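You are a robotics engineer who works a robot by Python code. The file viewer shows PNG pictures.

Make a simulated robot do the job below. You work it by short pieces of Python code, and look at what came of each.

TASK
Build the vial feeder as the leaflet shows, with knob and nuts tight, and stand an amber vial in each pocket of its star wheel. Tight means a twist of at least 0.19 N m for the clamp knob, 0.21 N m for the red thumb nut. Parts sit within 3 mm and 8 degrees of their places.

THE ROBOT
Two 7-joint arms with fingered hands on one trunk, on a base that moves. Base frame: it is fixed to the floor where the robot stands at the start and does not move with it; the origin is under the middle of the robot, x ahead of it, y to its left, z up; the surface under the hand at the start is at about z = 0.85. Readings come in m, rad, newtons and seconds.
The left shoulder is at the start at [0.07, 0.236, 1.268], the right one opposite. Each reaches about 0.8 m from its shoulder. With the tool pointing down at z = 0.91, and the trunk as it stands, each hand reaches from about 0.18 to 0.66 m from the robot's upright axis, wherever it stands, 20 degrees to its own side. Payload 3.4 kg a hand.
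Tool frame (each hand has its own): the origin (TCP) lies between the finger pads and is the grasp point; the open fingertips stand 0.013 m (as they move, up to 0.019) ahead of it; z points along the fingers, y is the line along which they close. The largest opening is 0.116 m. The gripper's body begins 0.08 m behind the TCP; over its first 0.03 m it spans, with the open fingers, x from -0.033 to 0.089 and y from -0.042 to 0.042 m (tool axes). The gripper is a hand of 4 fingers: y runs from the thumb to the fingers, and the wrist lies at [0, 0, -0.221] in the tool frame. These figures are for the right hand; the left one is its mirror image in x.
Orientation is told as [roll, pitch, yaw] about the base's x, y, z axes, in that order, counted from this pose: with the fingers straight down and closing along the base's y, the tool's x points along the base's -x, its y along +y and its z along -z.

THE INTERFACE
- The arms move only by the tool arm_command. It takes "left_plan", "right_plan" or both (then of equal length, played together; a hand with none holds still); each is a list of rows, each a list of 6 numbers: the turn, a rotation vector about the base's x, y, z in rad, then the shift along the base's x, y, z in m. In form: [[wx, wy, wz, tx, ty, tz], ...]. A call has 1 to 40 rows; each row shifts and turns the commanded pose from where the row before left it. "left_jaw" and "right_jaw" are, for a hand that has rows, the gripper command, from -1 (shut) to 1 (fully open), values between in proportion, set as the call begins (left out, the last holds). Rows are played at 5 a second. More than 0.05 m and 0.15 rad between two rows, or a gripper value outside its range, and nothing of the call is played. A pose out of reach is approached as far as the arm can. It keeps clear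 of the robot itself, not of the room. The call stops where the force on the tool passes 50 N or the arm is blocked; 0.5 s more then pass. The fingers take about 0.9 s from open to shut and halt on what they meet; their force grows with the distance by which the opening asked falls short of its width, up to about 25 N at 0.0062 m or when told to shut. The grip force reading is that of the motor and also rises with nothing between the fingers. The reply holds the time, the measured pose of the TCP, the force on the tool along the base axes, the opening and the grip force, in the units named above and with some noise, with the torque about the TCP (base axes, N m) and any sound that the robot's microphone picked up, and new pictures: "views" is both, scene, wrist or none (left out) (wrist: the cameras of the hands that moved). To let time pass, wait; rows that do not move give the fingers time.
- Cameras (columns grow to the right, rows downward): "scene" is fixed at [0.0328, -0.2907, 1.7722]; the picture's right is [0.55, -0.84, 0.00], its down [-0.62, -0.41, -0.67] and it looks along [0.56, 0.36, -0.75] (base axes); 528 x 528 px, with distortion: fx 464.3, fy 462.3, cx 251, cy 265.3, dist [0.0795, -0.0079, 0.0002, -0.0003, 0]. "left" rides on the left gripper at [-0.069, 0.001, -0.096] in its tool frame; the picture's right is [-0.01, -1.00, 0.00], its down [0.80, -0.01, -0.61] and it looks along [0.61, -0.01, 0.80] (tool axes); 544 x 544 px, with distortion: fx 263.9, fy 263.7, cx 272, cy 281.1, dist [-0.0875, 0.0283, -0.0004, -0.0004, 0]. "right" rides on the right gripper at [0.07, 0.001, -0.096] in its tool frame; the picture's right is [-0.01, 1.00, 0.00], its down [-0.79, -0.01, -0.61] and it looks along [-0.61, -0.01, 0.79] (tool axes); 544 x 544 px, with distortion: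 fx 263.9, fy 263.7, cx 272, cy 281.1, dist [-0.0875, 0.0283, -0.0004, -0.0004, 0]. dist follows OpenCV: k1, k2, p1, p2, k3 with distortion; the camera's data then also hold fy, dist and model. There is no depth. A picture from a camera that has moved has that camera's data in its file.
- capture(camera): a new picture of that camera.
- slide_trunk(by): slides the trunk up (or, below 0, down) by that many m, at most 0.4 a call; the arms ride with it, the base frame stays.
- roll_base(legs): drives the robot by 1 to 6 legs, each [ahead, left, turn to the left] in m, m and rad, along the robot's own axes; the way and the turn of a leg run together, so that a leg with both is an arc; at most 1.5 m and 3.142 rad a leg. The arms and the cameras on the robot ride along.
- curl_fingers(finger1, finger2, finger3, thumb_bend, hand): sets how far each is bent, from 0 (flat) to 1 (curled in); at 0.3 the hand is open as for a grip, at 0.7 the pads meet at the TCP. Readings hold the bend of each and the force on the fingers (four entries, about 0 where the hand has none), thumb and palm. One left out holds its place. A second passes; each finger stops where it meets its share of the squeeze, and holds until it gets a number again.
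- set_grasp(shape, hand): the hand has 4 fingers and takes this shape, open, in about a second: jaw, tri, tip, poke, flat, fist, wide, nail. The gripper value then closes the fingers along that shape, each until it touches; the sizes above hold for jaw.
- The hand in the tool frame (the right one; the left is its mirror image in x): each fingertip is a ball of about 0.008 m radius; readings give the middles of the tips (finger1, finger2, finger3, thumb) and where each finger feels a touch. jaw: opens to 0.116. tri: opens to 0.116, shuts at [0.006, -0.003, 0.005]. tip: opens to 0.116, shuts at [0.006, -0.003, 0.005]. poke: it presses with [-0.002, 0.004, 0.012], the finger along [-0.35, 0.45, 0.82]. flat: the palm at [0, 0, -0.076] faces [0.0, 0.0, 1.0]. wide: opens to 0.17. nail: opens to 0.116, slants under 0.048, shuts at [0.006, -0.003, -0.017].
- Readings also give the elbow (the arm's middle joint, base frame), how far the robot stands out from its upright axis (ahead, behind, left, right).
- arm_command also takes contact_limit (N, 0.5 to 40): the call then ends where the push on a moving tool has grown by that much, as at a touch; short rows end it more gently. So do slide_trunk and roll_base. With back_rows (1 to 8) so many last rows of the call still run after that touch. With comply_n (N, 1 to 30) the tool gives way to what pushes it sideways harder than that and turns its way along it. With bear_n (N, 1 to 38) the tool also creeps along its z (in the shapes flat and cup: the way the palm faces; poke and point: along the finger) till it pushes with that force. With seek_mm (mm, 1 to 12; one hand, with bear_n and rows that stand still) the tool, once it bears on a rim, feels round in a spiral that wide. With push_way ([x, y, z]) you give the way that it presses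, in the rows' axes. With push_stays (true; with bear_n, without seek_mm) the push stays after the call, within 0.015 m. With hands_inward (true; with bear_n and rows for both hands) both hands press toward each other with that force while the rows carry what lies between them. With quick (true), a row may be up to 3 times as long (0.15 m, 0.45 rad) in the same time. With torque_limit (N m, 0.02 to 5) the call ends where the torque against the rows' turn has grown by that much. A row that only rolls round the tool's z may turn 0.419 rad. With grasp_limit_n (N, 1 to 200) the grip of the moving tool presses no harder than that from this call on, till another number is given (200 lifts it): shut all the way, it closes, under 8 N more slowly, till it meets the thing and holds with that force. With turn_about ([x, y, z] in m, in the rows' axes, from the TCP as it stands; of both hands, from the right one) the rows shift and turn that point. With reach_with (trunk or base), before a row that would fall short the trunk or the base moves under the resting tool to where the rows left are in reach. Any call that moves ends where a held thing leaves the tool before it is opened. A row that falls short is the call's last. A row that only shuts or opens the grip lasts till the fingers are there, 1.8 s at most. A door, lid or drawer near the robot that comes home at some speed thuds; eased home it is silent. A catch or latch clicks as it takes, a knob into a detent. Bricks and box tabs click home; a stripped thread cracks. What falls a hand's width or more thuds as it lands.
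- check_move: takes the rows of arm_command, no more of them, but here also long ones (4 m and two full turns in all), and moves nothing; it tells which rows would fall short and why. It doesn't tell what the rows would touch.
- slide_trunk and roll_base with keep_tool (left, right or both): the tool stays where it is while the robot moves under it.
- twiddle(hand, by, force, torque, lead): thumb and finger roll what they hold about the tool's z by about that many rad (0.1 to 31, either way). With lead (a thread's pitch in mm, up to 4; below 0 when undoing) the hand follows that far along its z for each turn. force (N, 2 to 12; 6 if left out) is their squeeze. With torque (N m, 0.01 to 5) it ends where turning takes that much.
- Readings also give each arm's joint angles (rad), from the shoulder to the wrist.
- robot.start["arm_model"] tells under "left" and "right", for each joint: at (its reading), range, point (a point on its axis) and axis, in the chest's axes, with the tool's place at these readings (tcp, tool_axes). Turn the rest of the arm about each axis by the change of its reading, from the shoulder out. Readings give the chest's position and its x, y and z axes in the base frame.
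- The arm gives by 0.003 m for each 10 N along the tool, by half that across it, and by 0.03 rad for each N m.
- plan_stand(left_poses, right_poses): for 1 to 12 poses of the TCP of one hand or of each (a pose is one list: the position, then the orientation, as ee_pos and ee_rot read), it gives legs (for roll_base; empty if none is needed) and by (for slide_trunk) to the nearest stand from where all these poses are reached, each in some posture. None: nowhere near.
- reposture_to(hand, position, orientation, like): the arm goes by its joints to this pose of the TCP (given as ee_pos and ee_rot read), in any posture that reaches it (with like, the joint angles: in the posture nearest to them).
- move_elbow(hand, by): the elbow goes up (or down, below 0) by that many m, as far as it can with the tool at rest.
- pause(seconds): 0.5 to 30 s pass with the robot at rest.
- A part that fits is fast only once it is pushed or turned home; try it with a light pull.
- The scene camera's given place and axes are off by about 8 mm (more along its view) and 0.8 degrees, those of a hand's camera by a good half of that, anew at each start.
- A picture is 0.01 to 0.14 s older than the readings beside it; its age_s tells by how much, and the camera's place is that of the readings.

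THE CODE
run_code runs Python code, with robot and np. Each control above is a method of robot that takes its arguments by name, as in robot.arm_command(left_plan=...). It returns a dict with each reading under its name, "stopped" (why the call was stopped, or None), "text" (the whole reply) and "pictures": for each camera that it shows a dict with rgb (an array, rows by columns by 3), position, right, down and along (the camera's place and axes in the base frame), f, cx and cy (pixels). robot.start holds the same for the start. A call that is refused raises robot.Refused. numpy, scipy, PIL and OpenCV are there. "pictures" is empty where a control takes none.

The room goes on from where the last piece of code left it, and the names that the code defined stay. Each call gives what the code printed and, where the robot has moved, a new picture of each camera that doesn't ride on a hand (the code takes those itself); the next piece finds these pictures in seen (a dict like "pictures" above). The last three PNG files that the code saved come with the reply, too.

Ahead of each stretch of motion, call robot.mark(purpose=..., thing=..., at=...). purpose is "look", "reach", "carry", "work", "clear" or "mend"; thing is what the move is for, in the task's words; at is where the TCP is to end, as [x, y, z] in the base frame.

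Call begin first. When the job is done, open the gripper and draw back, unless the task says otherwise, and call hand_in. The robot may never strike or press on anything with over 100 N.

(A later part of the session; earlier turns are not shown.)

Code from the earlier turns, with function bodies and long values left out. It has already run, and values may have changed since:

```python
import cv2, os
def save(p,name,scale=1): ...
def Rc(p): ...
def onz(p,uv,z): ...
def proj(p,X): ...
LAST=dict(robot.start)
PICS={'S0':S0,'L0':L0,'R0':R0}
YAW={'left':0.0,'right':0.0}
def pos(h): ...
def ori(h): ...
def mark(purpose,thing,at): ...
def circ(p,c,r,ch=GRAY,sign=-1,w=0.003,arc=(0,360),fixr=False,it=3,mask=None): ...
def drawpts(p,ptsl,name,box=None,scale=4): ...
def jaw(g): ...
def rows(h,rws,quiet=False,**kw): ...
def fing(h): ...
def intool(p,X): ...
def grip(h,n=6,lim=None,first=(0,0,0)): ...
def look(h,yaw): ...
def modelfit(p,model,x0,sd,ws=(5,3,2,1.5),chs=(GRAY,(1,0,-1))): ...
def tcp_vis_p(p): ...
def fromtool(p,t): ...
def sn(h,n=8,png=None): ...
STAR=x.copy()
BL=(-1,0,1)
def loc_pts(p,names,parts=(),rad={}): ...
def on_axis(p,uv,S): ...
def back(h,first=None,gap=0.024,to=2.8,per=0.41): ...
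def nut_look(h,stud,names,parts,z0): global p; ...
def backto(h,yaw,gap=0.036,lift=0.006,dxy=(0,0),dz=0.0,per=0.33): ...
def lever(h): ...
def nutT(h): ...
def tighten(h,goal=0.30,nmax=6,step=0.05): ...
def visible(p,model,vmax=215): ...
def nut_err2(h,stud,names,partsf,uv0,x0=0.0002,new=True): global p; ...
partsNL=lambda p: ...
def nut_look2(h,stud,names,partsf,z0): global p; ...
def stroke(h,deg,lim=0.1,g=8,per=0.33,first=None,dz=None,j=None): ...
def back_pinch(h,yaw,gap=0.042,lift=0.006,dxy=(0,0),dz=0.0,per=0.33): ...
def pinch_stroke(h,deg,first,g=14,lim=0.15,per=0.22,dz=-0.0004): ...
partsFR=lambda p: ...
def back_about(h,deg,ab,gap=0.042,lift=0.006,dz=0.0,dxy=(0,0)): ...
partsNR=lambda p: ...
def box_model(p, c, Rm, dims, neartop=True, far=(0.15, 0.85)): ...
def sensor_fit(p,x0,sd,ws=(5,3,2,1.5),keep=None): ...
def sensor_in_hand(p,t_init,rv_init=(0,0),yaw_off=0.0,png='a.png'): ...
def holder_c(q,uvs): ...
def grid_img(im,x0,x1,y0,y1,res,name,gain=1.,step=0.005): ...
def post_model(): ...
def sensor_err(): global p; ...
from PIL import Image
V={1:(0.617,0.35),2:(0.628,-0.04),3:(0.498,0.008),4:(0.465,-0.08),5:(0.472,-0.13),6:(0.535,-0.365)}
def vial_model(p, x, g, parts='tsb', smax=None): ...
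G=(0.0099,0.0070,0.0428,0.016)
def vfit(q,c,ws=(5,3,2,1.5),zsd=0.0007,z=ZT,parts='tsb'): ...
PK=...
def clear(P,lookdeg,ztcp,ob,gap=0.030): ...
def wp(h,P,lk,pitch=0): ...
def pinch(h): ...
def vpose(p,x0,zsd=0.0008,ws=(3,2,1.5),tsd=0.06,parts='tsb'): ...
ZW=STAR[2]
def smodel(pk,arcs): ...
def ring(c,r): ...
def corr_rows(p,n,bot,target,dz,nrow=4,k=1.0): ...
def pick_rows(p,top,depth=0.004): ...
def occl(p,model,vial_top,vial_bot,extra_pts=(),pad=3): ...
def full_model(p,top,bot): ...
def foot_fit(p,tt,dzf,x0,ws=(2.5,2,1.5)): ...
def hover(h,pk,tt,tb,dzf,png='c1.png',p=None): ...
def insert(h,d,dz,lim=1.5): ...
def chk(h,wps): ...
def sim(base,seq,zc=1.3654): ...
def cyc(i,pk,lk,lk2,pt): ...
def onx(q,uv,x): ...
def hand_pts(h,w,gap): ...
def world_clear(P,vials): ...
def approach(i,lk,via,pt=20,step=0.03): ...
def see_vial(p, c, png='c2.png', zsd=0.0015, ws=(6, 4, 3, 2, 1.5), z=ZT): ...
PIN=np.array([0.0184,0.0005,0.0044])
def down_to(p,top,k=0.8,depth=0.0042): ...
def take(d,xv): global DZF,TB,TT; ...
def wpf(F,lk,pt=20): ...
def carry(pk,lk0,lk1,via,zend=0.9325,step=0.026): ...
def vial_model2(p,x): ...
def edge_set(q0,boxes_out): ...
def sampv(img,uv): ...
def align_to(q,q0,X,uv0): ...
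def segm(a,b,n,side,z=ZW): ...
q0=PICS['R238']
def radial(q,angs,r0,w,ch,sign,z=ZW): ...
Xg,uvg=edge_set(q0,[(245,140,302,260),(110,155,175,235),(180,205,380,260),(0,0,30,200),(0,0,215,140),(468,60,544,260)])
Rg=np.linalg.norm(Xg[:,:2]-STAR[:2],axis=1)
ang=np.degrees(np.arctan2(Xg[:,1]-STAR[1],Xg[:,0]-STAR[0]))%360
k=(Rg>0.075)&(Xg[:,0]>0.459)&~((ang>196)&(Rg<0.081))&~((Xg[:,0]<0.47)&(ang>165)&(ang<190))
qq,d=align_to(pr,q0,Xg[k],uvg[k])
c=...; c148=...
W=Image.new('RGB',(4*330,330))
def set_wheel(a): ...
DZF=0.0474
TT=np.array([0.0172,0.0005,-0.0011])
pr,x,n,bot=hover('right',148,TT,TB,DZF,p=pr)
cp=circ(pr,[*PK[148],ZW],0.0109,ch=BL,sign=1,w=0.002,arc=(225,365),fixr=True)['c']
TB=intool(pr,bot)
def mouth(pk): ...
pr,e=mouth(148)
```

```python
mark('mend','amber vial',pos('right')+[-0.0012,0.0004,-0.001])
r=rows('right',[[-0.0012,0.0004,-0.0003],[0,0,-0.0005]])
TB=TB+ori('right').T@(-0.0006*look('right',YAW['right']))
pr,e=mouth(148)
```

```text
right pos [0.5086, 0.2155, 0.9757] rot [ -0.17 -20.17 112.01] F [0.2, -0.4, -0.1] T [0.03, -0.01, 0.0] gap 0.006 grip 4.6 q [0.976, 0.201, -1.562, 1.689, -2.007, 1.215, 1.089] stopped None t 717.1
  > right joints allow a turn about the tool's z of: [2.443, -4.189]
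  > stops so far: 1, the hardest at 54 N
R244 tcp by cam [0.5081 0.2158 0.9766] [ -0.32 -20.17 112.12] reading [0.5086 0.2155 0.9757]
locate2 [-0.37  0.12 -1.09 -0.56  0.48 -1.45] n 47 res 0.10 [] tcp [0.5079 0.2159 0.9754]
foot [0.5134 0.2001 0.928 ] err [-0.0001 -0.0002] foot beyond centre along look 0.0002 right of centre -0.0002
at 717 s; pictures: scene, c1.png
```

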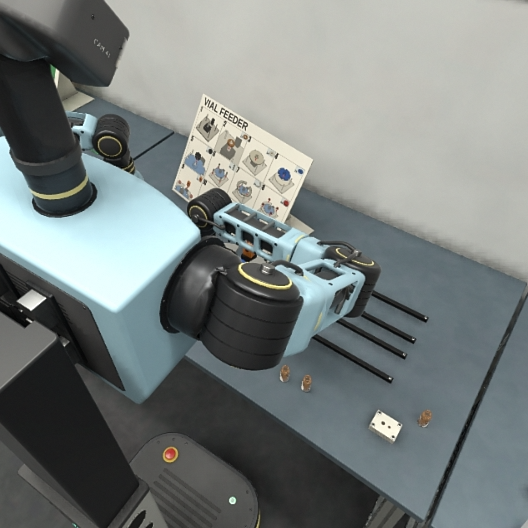

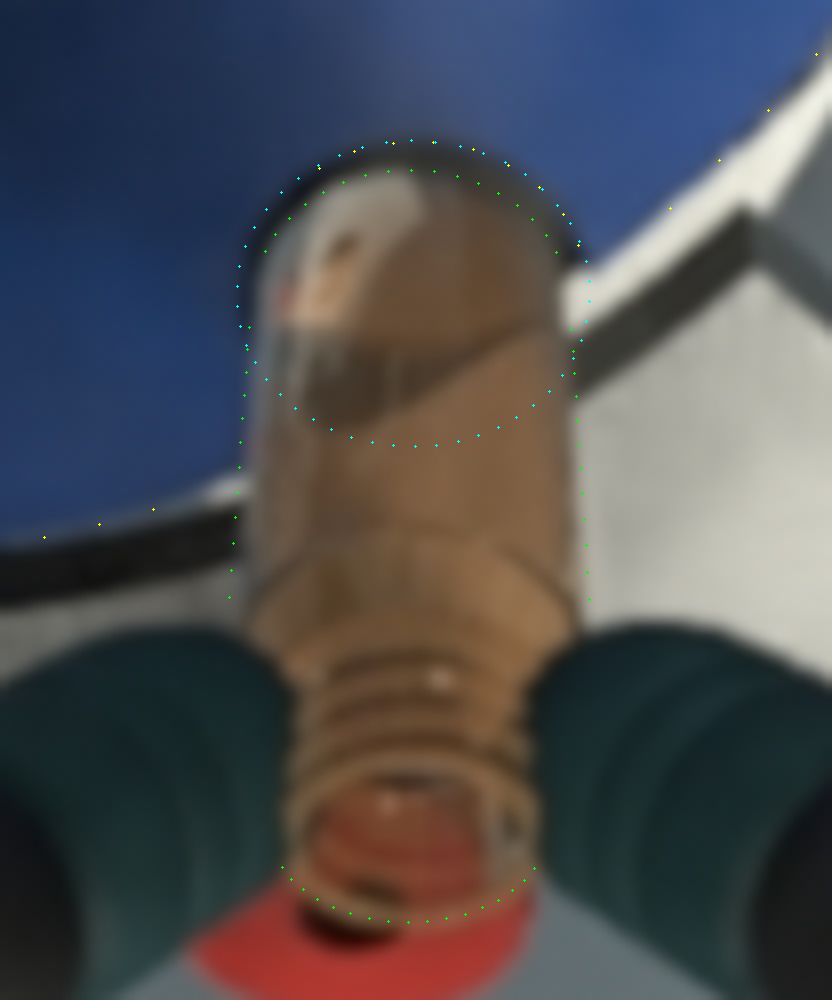

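```python
def insert(h,d,dz,lim=1.5):
    mark('carry','amber vial',pos(h)+[d[0],d[1],-dz]);z0=pos(h)[2]
    rest=dz-0.0003-0.006-0.002
    r=rows(h,[[d[0],d[1],-0.0003],[0,0,-0.0015],[0,0,-0.002],[0,0,-0.0025]]+[[0,0,-rest/4]]*4+[[0,0,-0.002],[0,0,-0.0015],[0,0,-0.0008],[0,0,0]],contact_limit=lim);fing(h);print('went down',z0-pos(h)[2],'of',dz);return r
r=insert('right',(-0.0003,0.0002),0.023)
pr=sn('right',8);drawpts(pr,[proj(pr,ring([*PK[148],ZW],0.011))],'c1.png',(200,120,350,265),6)
```

```text
right pos [0.5071, 0.2158, 0.9536] rot [ -0.17 -20.17 112.01] F [-1.1, 0.5, 0.5] T [-0.02, -0.03, -0.01] gap 0.006 grip 4.9 q [0.946, 0.19, -1.587, 1.641, -2.032, 1.175, 1.063] stopped stopped in row 11 (right hand): the force on the tool changed by as much as was asked; the commanded pose now lies on the row's line, as far along as the tool got t 719.9
  > right joints allow a turn about the tool's z of: [2.443, -4.189]
  > stops so far: 1, the hardest at 54 N
  > stopped in row 11 (right hand): the force on the tool changed by as much as was asked; the commanded pose now lies on the row's line, as far along as the tool got
right tips [[0.0193, 0.0122, 0.0045], [-0.0186, 0.0049, 0.0036], [-0.0186, -0.0067, 0.0039], [0.0178, -0.011, 0.0038]] f [4.5, 0.0, 0.0, 0.1, 4.5, 0.0]
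went down 0.02210000000000001 of 0.023
R245 tcp by cam [0.5089 0.2159 0.953 ] [ -0.24 -20.02 112.04] reading [0.5071 0.2158 0.9536]
at 720 s; pictures: scene, c1.png
```

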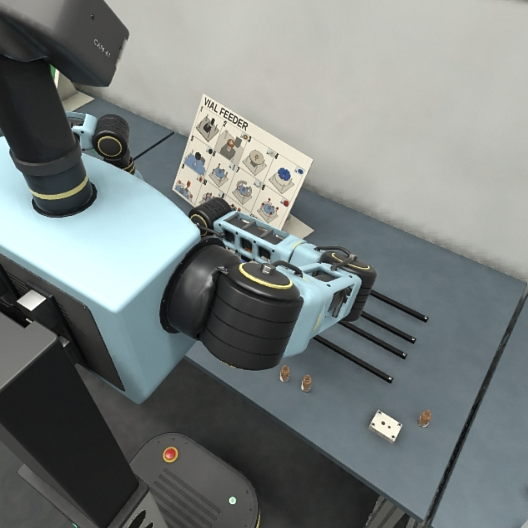

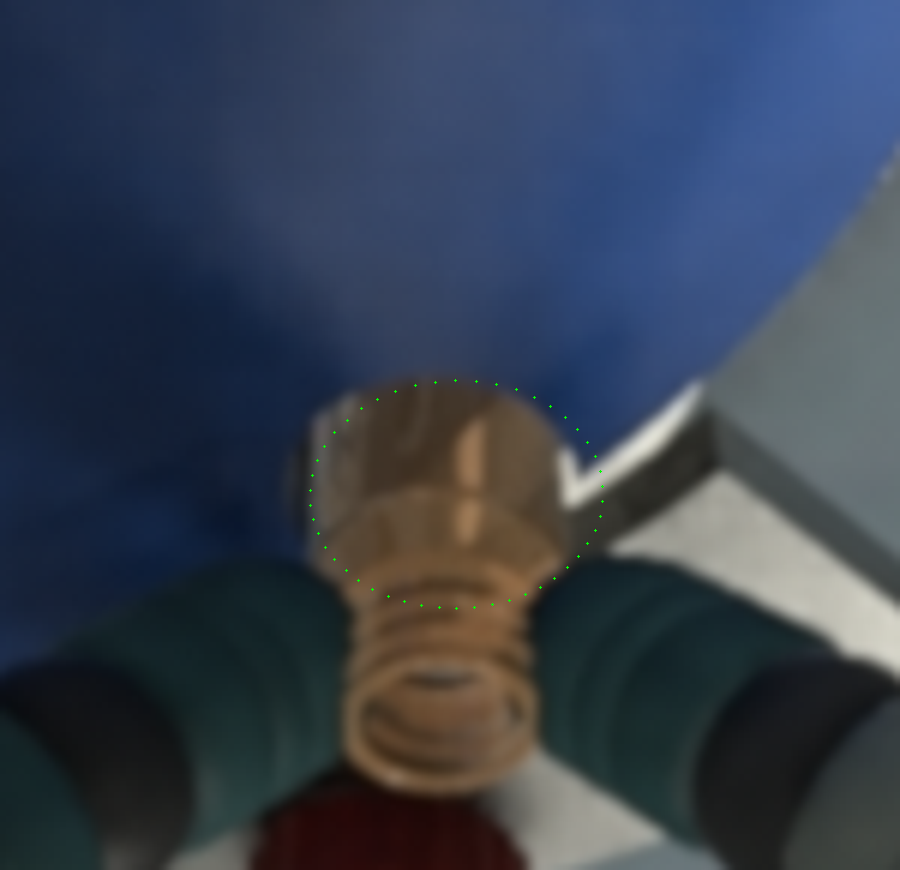

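```python
PLACED=[88,28,148]
def release(nxt):
    mark('clear','amber vial',pos('right')+[0,0,0.02])
    r=rows('right',[[0,0,0],[0,0,0.0005],[0,0,0.006],[0,0,0.012]],jaw=jaw(0.028),quiet=True);fing('right');print(r['stopped'],LAST['right_ft_force'])
release(4);P=pinch('right')
pr=approach(4,135,[wp('right',[P[0],P[1]-0.01,0.988],113,20),wp('right',[0.475,-0.05,0.98],131,20)])
x2=see_vial(pr,V[4]);save(pr,'r.png',2)
```

```text
right tips [[0.019, 0.0221, 0.0035], [-0.0192, 0.0215, 0.003], [-0.019, -0.0222, 0.005], [0.0182, -0.0216, 0.0036]] f [0.0, 0.1, 0.1, 0.1, 0.0, 0.0]
None [0.3, -0.7, 0.0]
right pos [0.4569, -0.0681, 0.916] rot [  0.   -19.82 134.93] F [0.3, 0.0, 0.8] T [-0.03, 0.04, -0.04] gap 0.0318 grip 0.0 q [0.874, 1.087, -1.66, 2.077, -1.873, 1.047, 0.206] stopped None t 726.0
  > right joints allow a turn about the tool's z of: [2.793, -3.142]
  > stops so far: 1, the hardest at 54 N
R246 tcp by cam [ 0.4567 -0.0687  0.9162] [  0.   -19.74 134.86] reading [ 0.4569 -0.0681  0.916 ]
vial [ 0.4688 -0.0797  0.8948] res 0.19 rel pinch [ 0.0005  0.0007 -0.0111]
at 726 s; pictures: scene, c2.png, r.png
```

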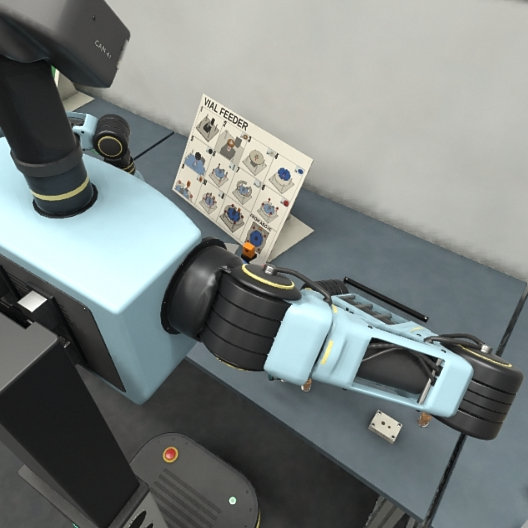

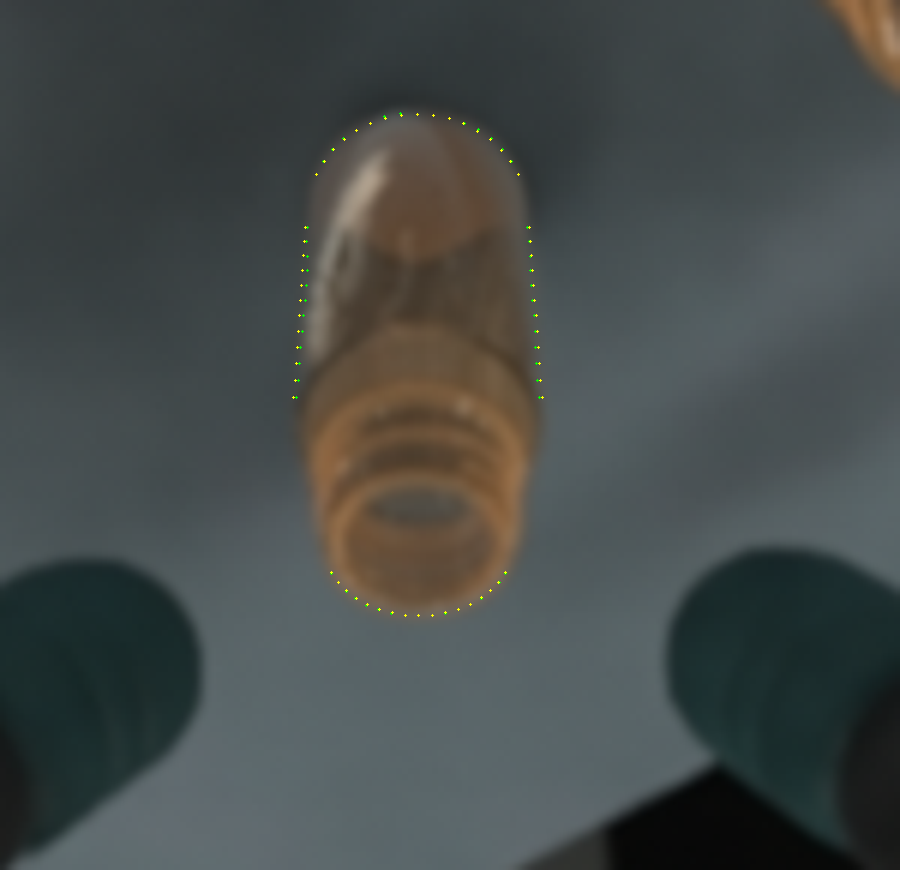

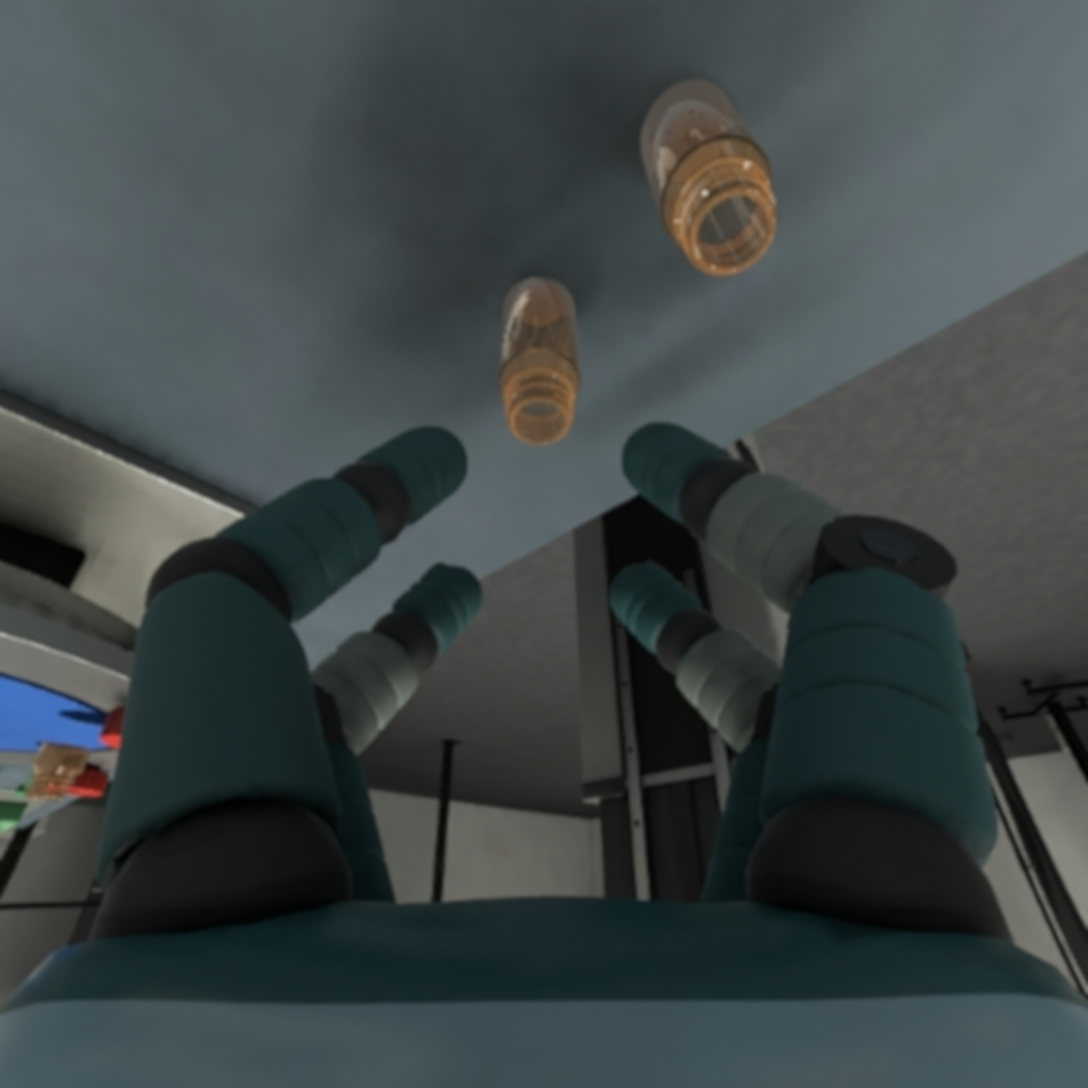

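```python
c5=onz(pr,(365,115),0.8945);x5,E,e,M=vfit(pr,c5,ws=(4,3,2,1.5),z=0.8945);print('V5',x5,e);V[5]=tuple(x5[:2])
pr,x2,d=down_to(pr,x2)
```

```text
V5 [ 0.4747 -0.1307  0.8946] 0.20837946831879933
pick [ 0.0013  0.0006 -0.0153]
right pos [0.4573, -0.0697, 0.9003] rot [  0.   -19.82 134.93] F [-0.2, 0.0, -0.8] T [0.0, 0.01, 0.02] gap 0.0263 grip 0.2 q [0.853, 1.061, -1.667, 2.028, -1.883, 1.023, 0.188] stopped None t 727.0
  > right joints allow a turn about the tool's z of: [2.793, -3.142]
  > stops so far: 1, the hardest at 54 N
R247 tcp by cam [ 0.4579 -0.0691  0.9005] [  0.03 -19.67 134.91] reading [ 0.4573 -0.0697  0.9003]
vial [ 0.4681 -0.0806  0.8932] res 0.16 left to go [-0.0006  0.0001 -0.0012]
at 727 s; pictures: scene, c2.png
```

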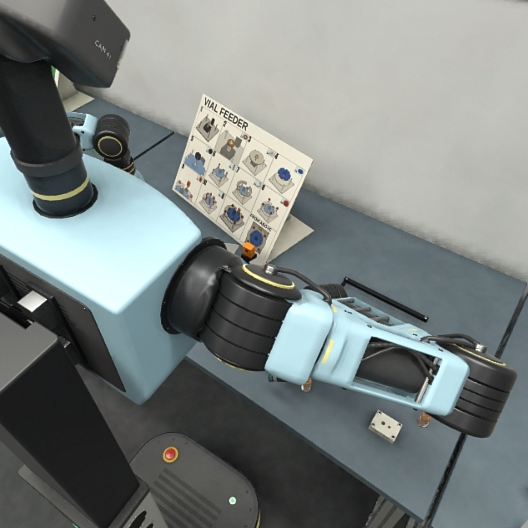

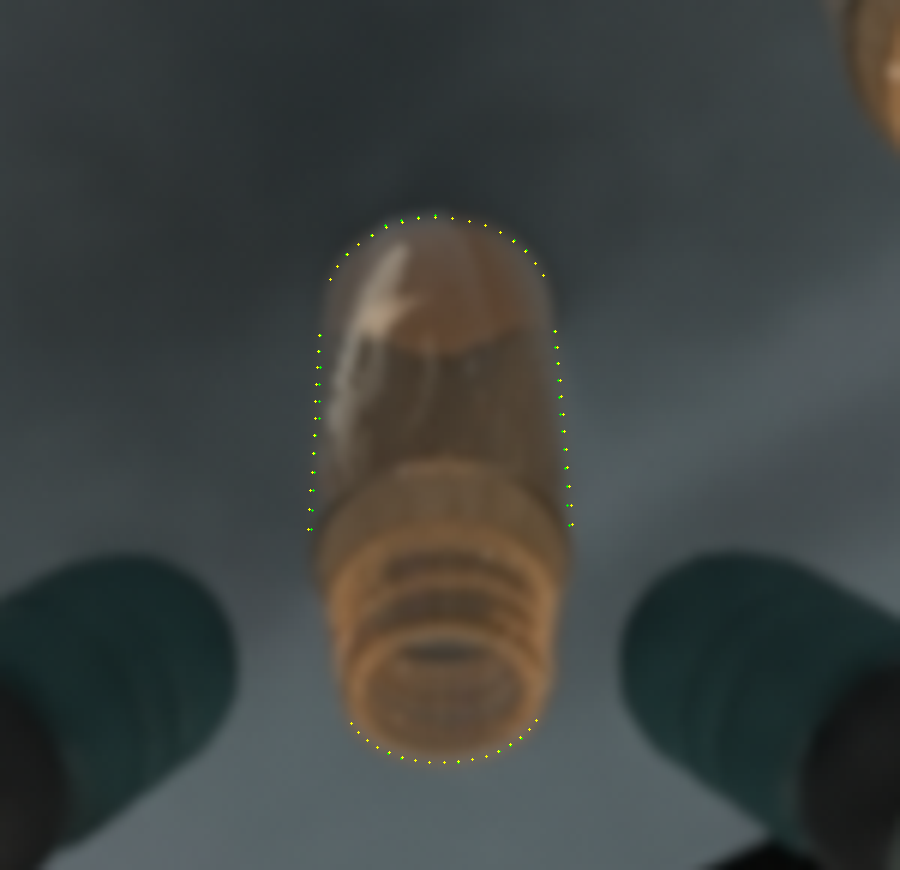

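```python
def take(d):
    global TT,TB,DZF
    mark('reach','amber vial',pos('right')+d)
    r=grip('right',n=5,lim=5,first=tuple(0.8*d));print(r.get('right_touch'))
    p=sn('right',8);t0,_=tcp_vis_p(p)
    top=fromtool(p,PIN)+[0,0,0.0045]
    x,E,e,M=vfit(p,top,ws=(4,3,2,1.5),zsd=0.0005,z=top[2],parts='tsb')
    DZF=0.5*(t0[2]+pos('right')[2])-0.852;zf=t0[2]-DZF
    def pose(x):
        bot=np.r_[x[:2],zf];n=np.r_[x[2:4],1];n/=np.linalg.norm(n);return np.r_[bot+G[2]*n,x[2:4]],n,bot
    x,E,e,M=modelfit(p,lambda x:vial_model(p,pose(x)[0],G,'tsb'),np.r_[x[:2],0,0],np.array([.003,.003,.05,.05]),ws=(3,2,1.5))
    xx,n,bot=pose(x);TT=intool(p,xx[:3]);TB=intool(p,bot);ax=TT+(TB-TT)*(0.004-TT[2])/(TB[2]-TT[2])
    print('tilt',np.degrees(x[2:]),'%.2f'%e,'TT',TT,'TB',TB,'DZF',DZF,'axis at pinch',ax)
    drawpts(p,[E,M],'c2.png',(200,120,350,265),6);return p
pr=take(d)
```

```text
right pos [0.4574, -0.0698, 0.8981] rot [  0.   -19.82 134.93] F [-0.4, -0.6, -0.5] T [-0.02, 0.02, -0.01] gap 0.0057 grip 0.9 q [0.852, 1.059, -1.667, 2.023, -1.883, 1.021, 0.187] stopped None t 728.7
  > right joints allow a turn about the tool's z of: [2.793, -3.142]
  > stops so far: 1, the hardest at 54 N
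right tips [[0.0191, 0.0151, 0.0042], [-0.0193, 0.0053, 0.0057], [-0.0191, -0.008, 0.0055], [0.0183, -0.012, 0.0051]] f [1.0, 0.0, 0.1, 0.0, 1.1, 0.0]
[[0.0179, 0.0083, 0.0051], None, None, [0.0194, -0.0053, 0.005]]
R248 tcp by cam [ 0.4582 -0.0698  0.9003] [ -0.01 -19.76 134.89] reading [ 0.4574 -0.0698  0.8981]
tilt [ 0.3668 -0.6826] 0.17 TT [ 0.0161  0.0016 -0.0011] TB [0.03   0.0015 0.0393] DZF 0.04717993049494773 axis at pinch [0.0179 0.0016 0.004 ]
at 729 s; pictures: scene, c2.png
```

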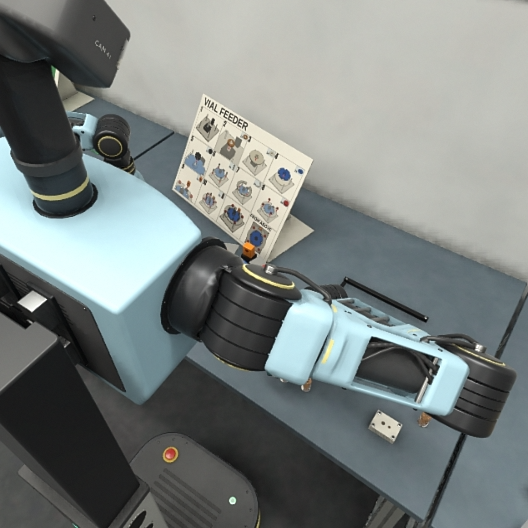

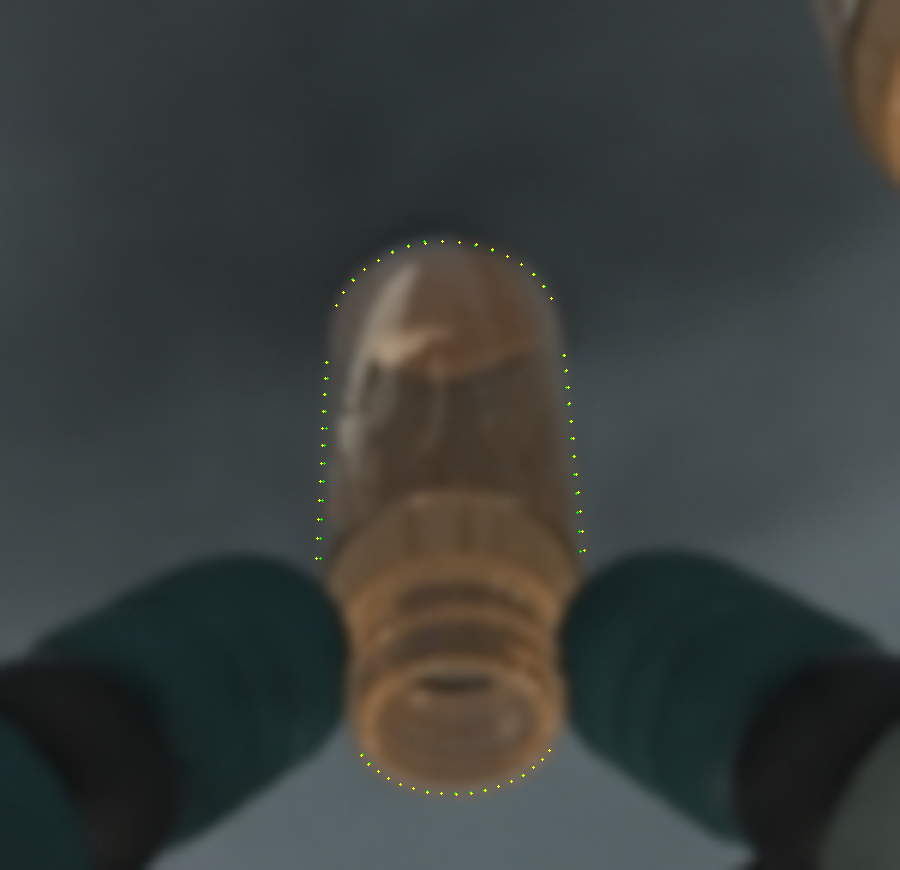

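```python
def inhand():
    global TT,TB,DZF
    p=sn('right',8);t0,_=tcp_vis_p(p)
    top=fromtool(p,PIN)+[0,0,0.0045]
    x,E,e,M=vfit(p,top,ws=(4,3,2,1.5),zsd=0.0005,z=top[2],parts='tsb')
    DZF=0.5*(t0[2]+pos('right')[2])-0.852;zf=t0[2]-DZF
    def pose(x):
        bot=np.r_[x[:2],zf];n=np.r_[x[2:4],1];n/=np.linalg.norm(n);return np.r_[bot+G[2]*n,x[2:4]],n,bot
    x,E,e,M=modelfit(p,lambda x:vial_model(p,pose(x)[0],G,'tsb'),np.r_[x[:2],0,0],np.array([.003,.003,.05,.05]),ws=(3,2,1.5))
    xx,n,bot=pose(x);TT=intool(p,xx[:3]);TB=intool(p,bot);ax=TT+(TB-TT)*(0.004-TT[2])/(TB[2]-TT[2])
    print('tilt',np.degrees(x[2:]),'%.2f'%e,'TT',TT,'TB',TB,'DZF',DZF,'axis at pinch',ax)
    drawpts(p,[E,M],'c2.png',(200,120,350,265),6);return p
r=rows('right',[[0,0,0]]*3);fing('right');print(r.get('right_touch'))
pr=inhand()
```

```text
right pos [0.4574, -0.0698, 0.898] rot [  0.   -19.82 134.93] F [-0.2, 0.8, -0.2] T [-0.02, 0.01, 0.01] gap 0.0045 grip 5.4 q [0.852, 1.059, -1.667, 2.023, -1.883, 1.021, 0.187] stopped None t 729.4
  > right joints allow a turn about the tool's z of: [2.793, -3.142]
  > stops so far: 1, the hardest at 54 N
right tips [[0.0187, 0.0142, 0.0041], [-0.0187, 0.0048, 0.0044], [-0.0189, -0.0074, 0.0051], [0.0173, -0.0114, 0.0036]] f [4.4, 0.1, 0.1, 0.0, 4.5, 0.1]
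[[0.018, 0.008, 0.0049], None, None, [0.0184, -0.005, 0.0043]]
R249 tcp by cam [ 0.4583 -0.0698  0.9003] [ -0.01 -19.76 134.88] reading [ 0.4574 -0.0698  0.898 ]
tilt [-0.3137 -0.5597] 0.16 TT [ 0.016   0.0019 -0.0011] TB [0.0303 0.0014 0.0392] DZF 0.04713425929193604 axis at pinch [0.0178 0.0018 0.004 ]
at 729 s; pictures: scene, c2.png
```

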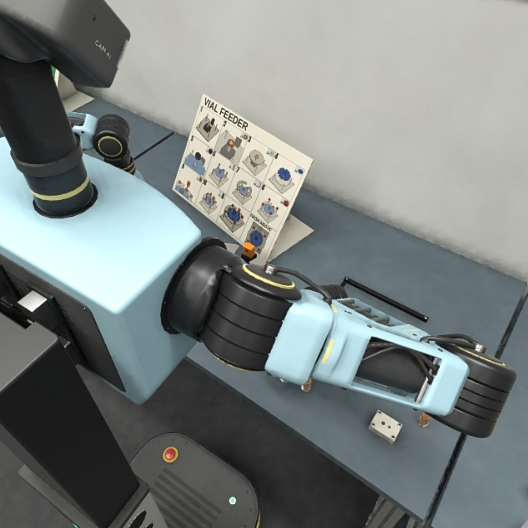

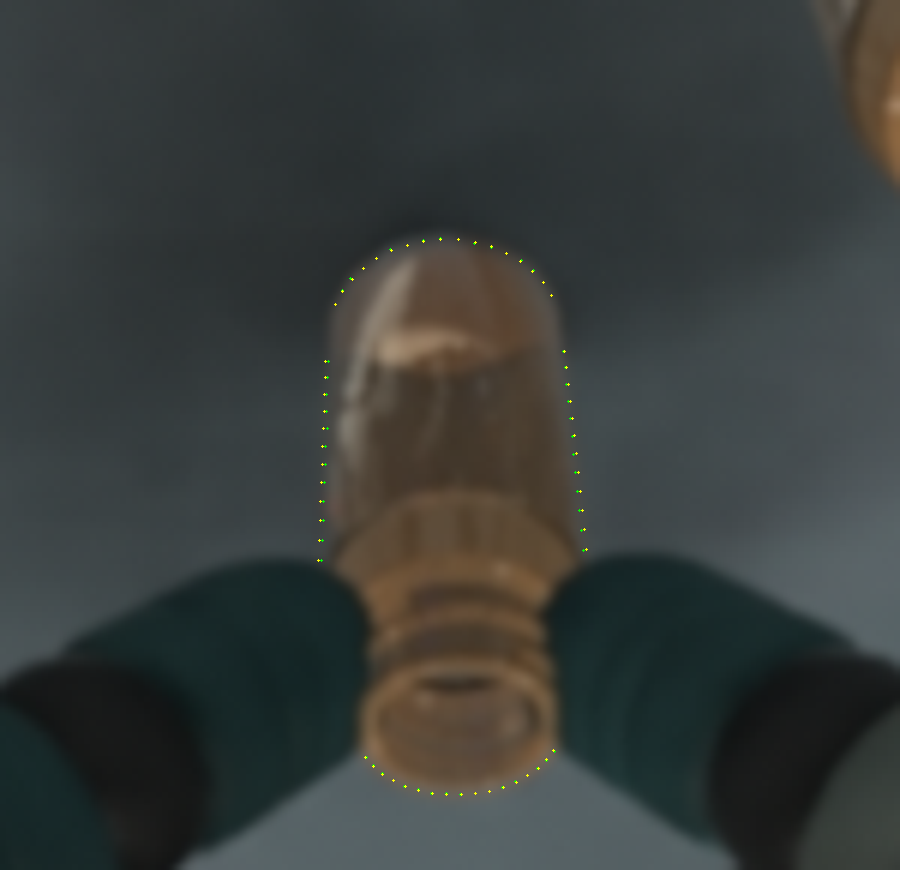

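```python
aim=carry(208,135,203,[wpf([0.472,-0.06,0.92],146),wpf([0.49,0.03,0.960],172),wpf([0.507,0.11,0.958],198)])
pr,x,n,bot=hover('right',208,TT,TB,DZF);save(pr,'r.png',2)
```

```text
right pos [0.4973, 0.1238, 0.9825] rot [  -0.23  -20.17 -157.05] F [0.5, -0.3, -0.5] T [-0.03, 0.01, 0.01] gap 0.0044 grip 5.0 q [1.15, 0.148, -1.672, 1.566, -1.682, 1.581, -0.513] stopped None t 734.5
  > right joints allow a turn about the tool's z of: [3.491, -2.443]
  > stops so far: 1, the hardest at 54 N
right tips [[0.0187, 0.0142, 0.0041], [-0.0187, 0.0048, 0.0044], [-0.0189, -0.0074, 0.0051], [0.0173, -0.0114, 0.0036]] f [4.4, 0.0, 0.1, 0.0, 4.4, 0.1]
aim [0.4975 0.1232 0.9797]
R250 tcp by cam [0.4985 0.1243 0.9817] [  -0.27  -20.04 -157.14] reading [0.4973 0.1238 0.9825]
Traceback (most recent call last):
  File "code227", line 9, in hover
    m=full_model(p,fromtool(p,tt),fromtool(p,tb));E2=loc_pts(p,[],[(m,BL)])
                                                     ~~~~~~~^^^^^^^^^^^^^^^
  File "code116", line 16, in loc_pts
    E=locate2(p,parts,pts);return E,np.array([u for X,u in pts])
  File "code79", line 17, in locate2
    uv=proj(q,C);nn=proj(q,C+1e-4*N)-uv;nn/=np.linalg.norm(nn,axis=1)[:,None]
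  File "code3", line 15, in proj
    return cv2.projectPoints(c,np.zeros(3),np.zeros(3),Kof(p),np.array(p['dist']))[0][:,0]
           ~~~~~~~~~~~~~~~~~~~~~~~~~~~~~~~~~~~~~~~~~~~~~~~~~~~~~~~~~~~~~~~~~~~~~~~~~~^^^^^
TypeError: 'NoneType' object is not subscriptable
at 735 s; pictures: scene
```

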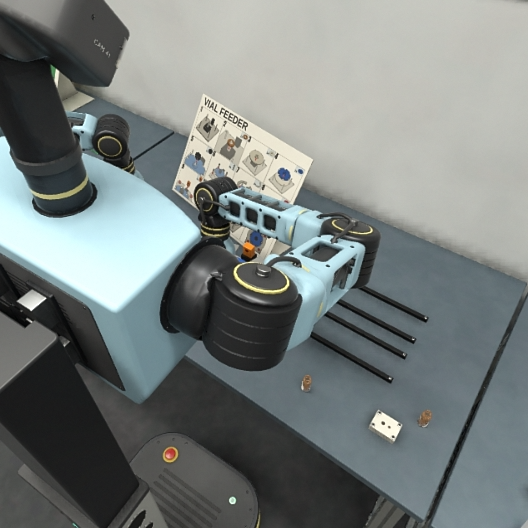

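```python
def occl(p,model,vial_top,vial_bot,extra_pts=(),pad=3):
    C,N,S=model;c=(C-p['position'])@Rc(p);uv=proj(p,C);k=(uv.min(1)>6)&(uv.max(1)<538)&(uv[:,1]<212)&(np.hypot(c[:,0],c[:,1])<1.6*c[:,2])
    for a,b,r in [(vial_top,vial_bot,0.0102)]+list(extra_pts):
        X=np.vstack([ring(a,r),ring(b,r)]);cc=(X-p['position'])@Rc(p);ok=np.hypot(cc[:,0],cc[:,1])<1.8*cc[:,2]
        if ok.sum()<4: continue
        hull=cv2.convexHull(proj(p,X[ok]).astype('f4'))
        k&=np.array([cv2.pointPolygonTest(hull,(float(u),float(v)),True)<-pad for u,v in uv])
    return C[k],N[k],S[k]
pr=PICS['R250'];pr,x,n,bot=hover('right',208,TT,TB,DZF,p=pr)
mm=full_model(pr,x[:3],bot);drawpts(pr,[proj(pr,mm[0])],'r.png',None,2)
```

```text
locate2 [-0.61  0.2   1.04  0.82  0.31 10.28] n 60 res 0.10 [] tcp [0.4982 0.1236 0.9827]
top [0.5133 0.1275 0.9783] tilt [ 0.9812 -1.6966] res 0.25 tool bot [0.0304 0.0012 0.0391] | foot [0.5126 0.1287 0.9356] err [-0.0006 -0.001 ]
at 735 s; pictures: c1.png, r.png
```

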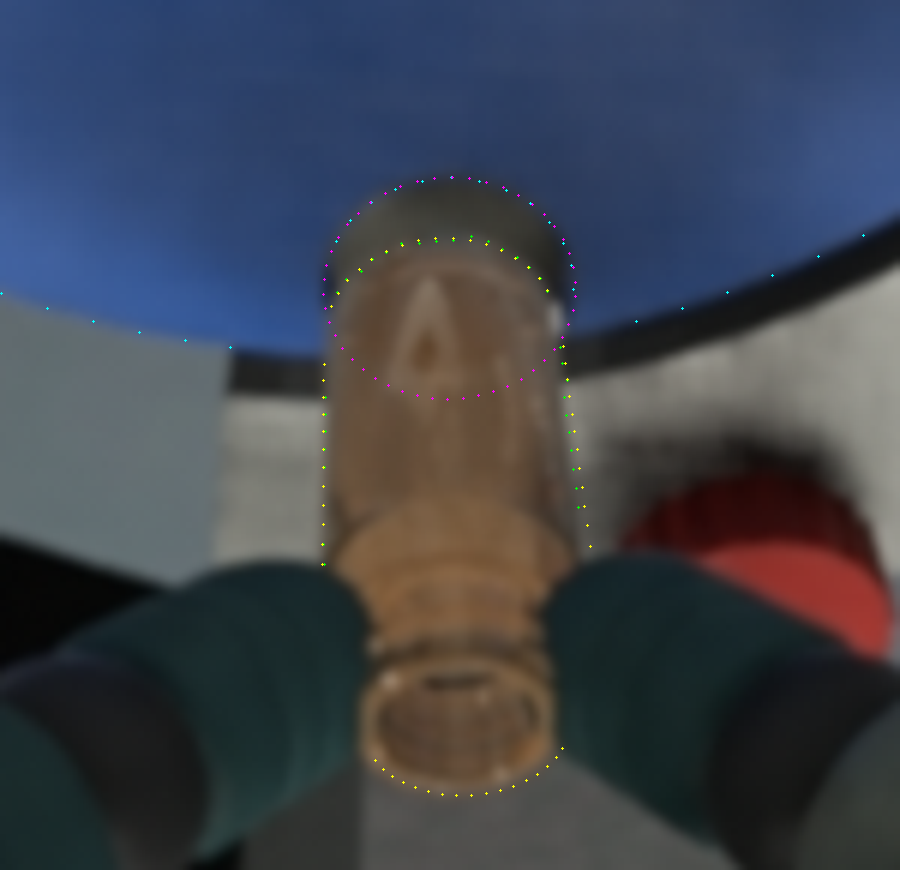

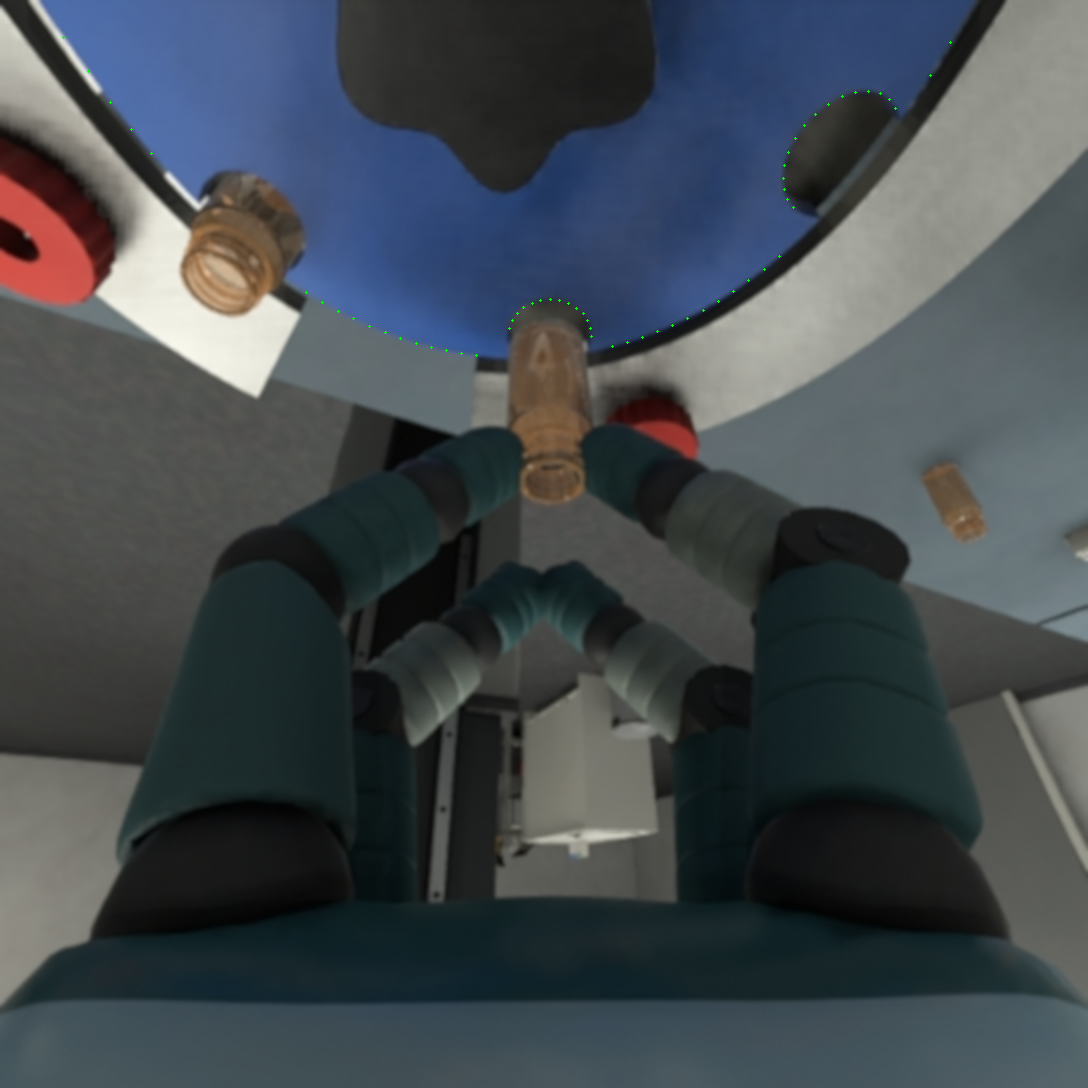

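```python
set_wheel(88.35)
pr,x,n,bot=hover('right',208,TT,TB,DZF,p=pr)
def to_mouth(pk,bot,zm=0.9285,out=0.0004,k=1.0):
    u=(PK[pk]-STAR[:2])/STAR[4];d=k*(PK[pk]+out*u-bot[:2]);dz=zm-bot[2];print('shift',d,dz)
    mark('carry','amber vial',pos('right')+[d[0],d[1],dz])
    r=rows('right',[[d[0],d[1],dz*0.45],[0,0,dz*0.35],[0,0,dz*0.2]]);fing('right')
    return mouth(pk)
pr,e=to_mouth(208,bot,k=0.85)
```

```text
locate2 [-0.65  0.13  1.07  0.57  0.1   0.02] n 61 res 0.10 [] tcp [0.4978 0.1245 0.9827]
top [0.5129 0.1282 0.9783] tilt [ 0.953  -1.6915] res 0.25 tool bot [0.0304 0.0012 0.0391] | foot [0.5122 0.1294 0.9356] err [-0.0006 -0.001 ]
shift [-0.0008 -0.001 ] -0.0070744524178043555
right pos [0.498, 0.1232, 0.9755] rot [  -0.23  -20.17 -157.16] F [-0.4, 1.0, -0.5] T [-0.01, -0.01, -0.03] gap 0.0044 grip 5.5 q [1.141, 0.148, -1.682, 1.555, -1.693, 1.567, -0.52] stopped None t 735.5
  > right joints allow a turn about the tool's z of: [3.491, -2.443]
  > stops so far: 1, the hardest at 54 N
right tips [[0.0187, 0.0142, 0.0041], [-0.0187, 0.0048, 0.0044], [-0.0189, -0.0074, 0.0051], [0.0173, -0.0114, 0.0036]] f [4.4, 0.0, 0.0, 0.1, 4.4, 0.1]
R251 tcp by cam [0.4976 0.1217 0.9746] [  -0.22  -20.07 -157.15] reading [0.498  0.1232 0.9755]
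locate2 [-0.22  1.02  1.    0.78  0.06 -0.19] n 54 res 0.12 [] tcp [0.4974 0.1228 0.9756]
foot [0.5117 0.1275 0.9284] err [-0.0001  0.0009] foot beyond centre along look 0.0002 right of centre 0.0009
at 736 s; pictures: scene, c1.png
```

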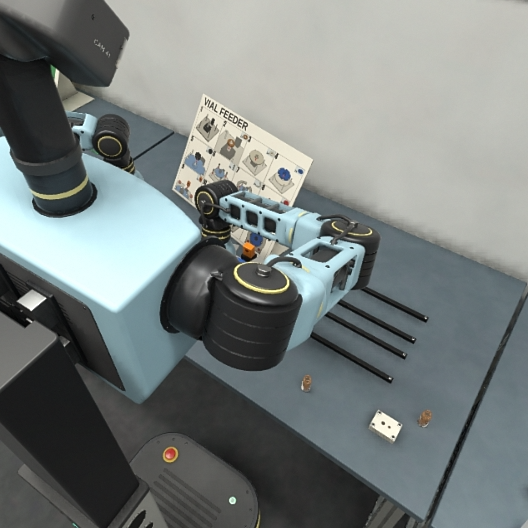

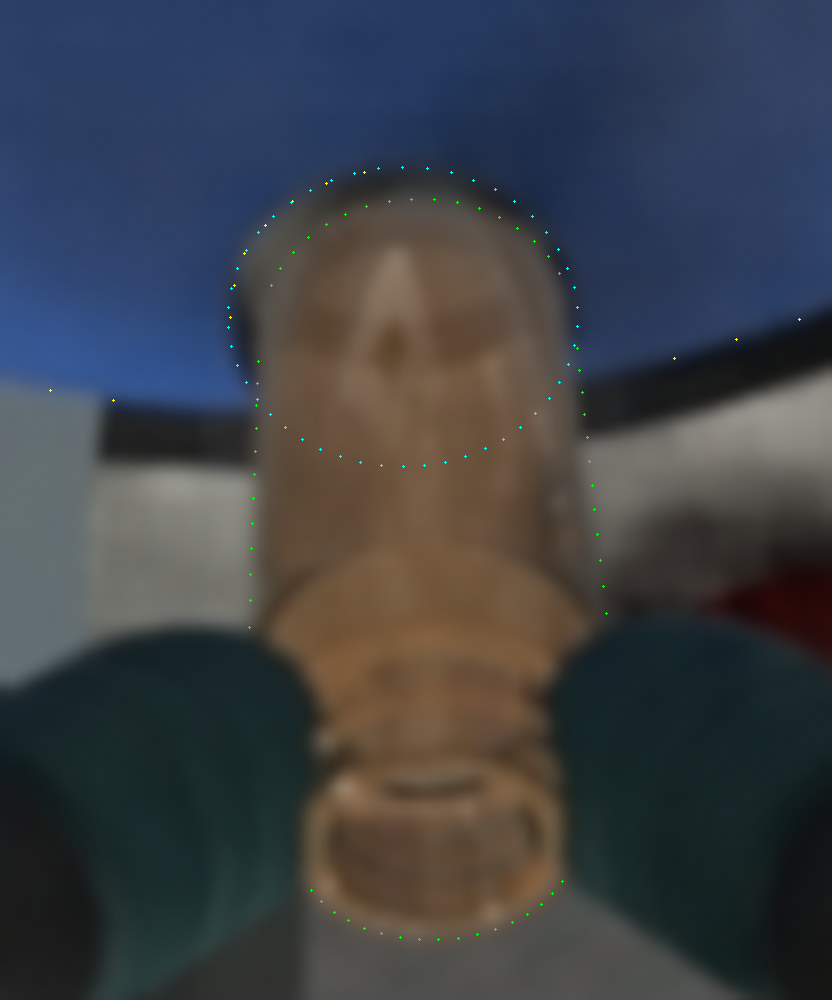

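```python
r=insert('right',(-0.0004,0.0007),0.0232)
pr=sn('right',8);drawpts(pr,[proj(pr,ring([*PK[208],ZW],0.011))],'c1.png',(200,120,350,265),6)
```

```text
right pos [0.4989, 0.1261, 0.9523] rot [  -0.23  -20.   -157.05] F [-0.8, 0.1, 0.9] T [0.03, 0.01, 0.01] gap 0.0036 grip 5.0 q [1.11, 0.127, -1.709, 1.497, -1.719, 1.531, -0.55] stopped stopped in row 11 (right hand): the force on the tool changed by as much as was asked; the commanded pose now lies on the row's line, as far along as the tool got t 738.2
  > right joints allow a turn about the tool's z of: [3.84, -2.443]
  > stops so far: 1, the hardest at 54 N
  > stopped in row 11 (right hand): the force on the tool changed by as much as was asked; the commanded pose now lies on the row's line, as far along as the tool got
right tips [[0.0187, 0.0131, 0.0042], [-0.0187, 0.0048, 0.0044], [-0.0189, -0.0074, 0.0051], [0.0181, -0.0114, 0.0056]] f [4.9, 0.0, 0.0, 0.1, 4.6, 0.1]
went down 0.0232 of 0.0232
R252 tcp by cam [0.4982 0.1235 0.9527] [  -0.29  -19.96 -157.12] reading [0.4989 0.1261 0.9523]
at 738 s; pictures: scene, c1.png
```

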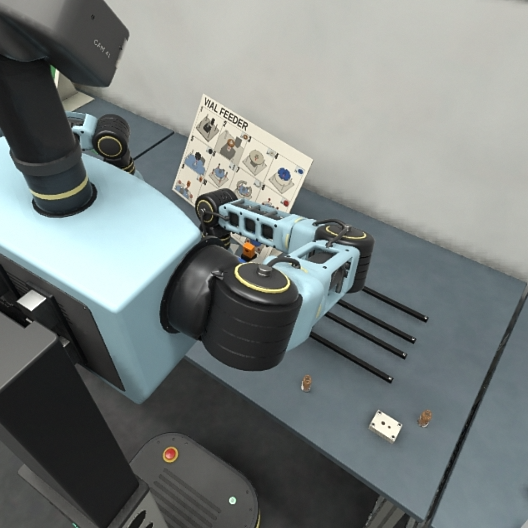

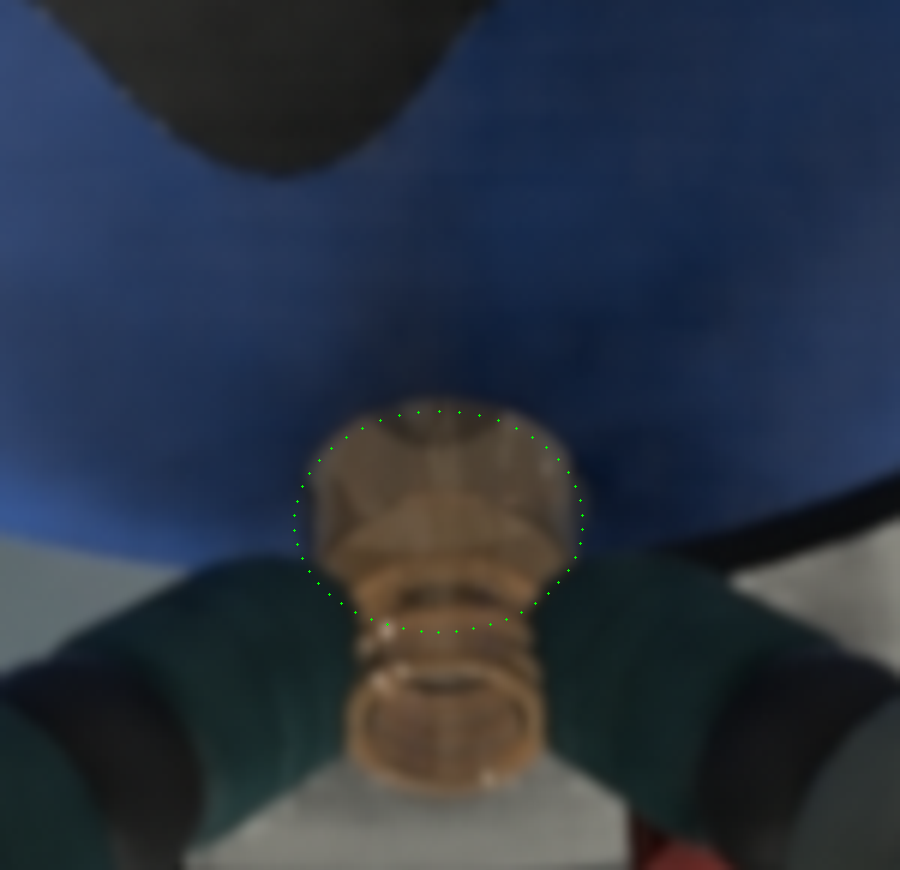

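```python
PLACED=[88,28,148,208]
release(5);P=pinch('right')
pr=approach(5,225,[wp('right',[P[0]-0.002,P[1]-0.008,0.985],204,20),wp('right',[0.48,-0.10,0.975],222,20)])
x2=see_vial(pr,V[5]);save(pr,'r.png',2)
```

```text
right tips [[0.0184, 0.023, 0.0039], [-0.0197, 0.0221, 0.0057], [-0.0188, -0.0214, 0.0051], [0.0177, -0.0217, 0.0044]] f [0.0, 0.1, 0.1, 0.0, 0.0, 0.0]
None [-0.6, 0.9, -0.6]
right pos [0.4613, -0.1438, 0.916] rot [   0.46  -20.23 -134.82] F [0.7, 0.2, 0.4] T [-0.01, -0.01, 0.02] gap 0.0322 grip 0.0 q [1.119, 0.948, -1.92, 2.053, -2.028, 1.415, -1.098] stopped None t 744.5
  > right joints allow a turn about the tool's z of: [4.189, -1.92]
  > stops so far: 1, the hardest at 54 N
R253 tcp by cam [ 0.4626 -0.1436  0.9154] [   0.24  -20.15 -134.77] reading [ 0.4613 -0.1438  0.916 ]
vial [ 0.4755 -0.1312  0.8929] res 0.16 rel pinch [ 0.0014  0.0007 -0.012 ]
at 744 s; pictures: scene, c2.png, r.png
```

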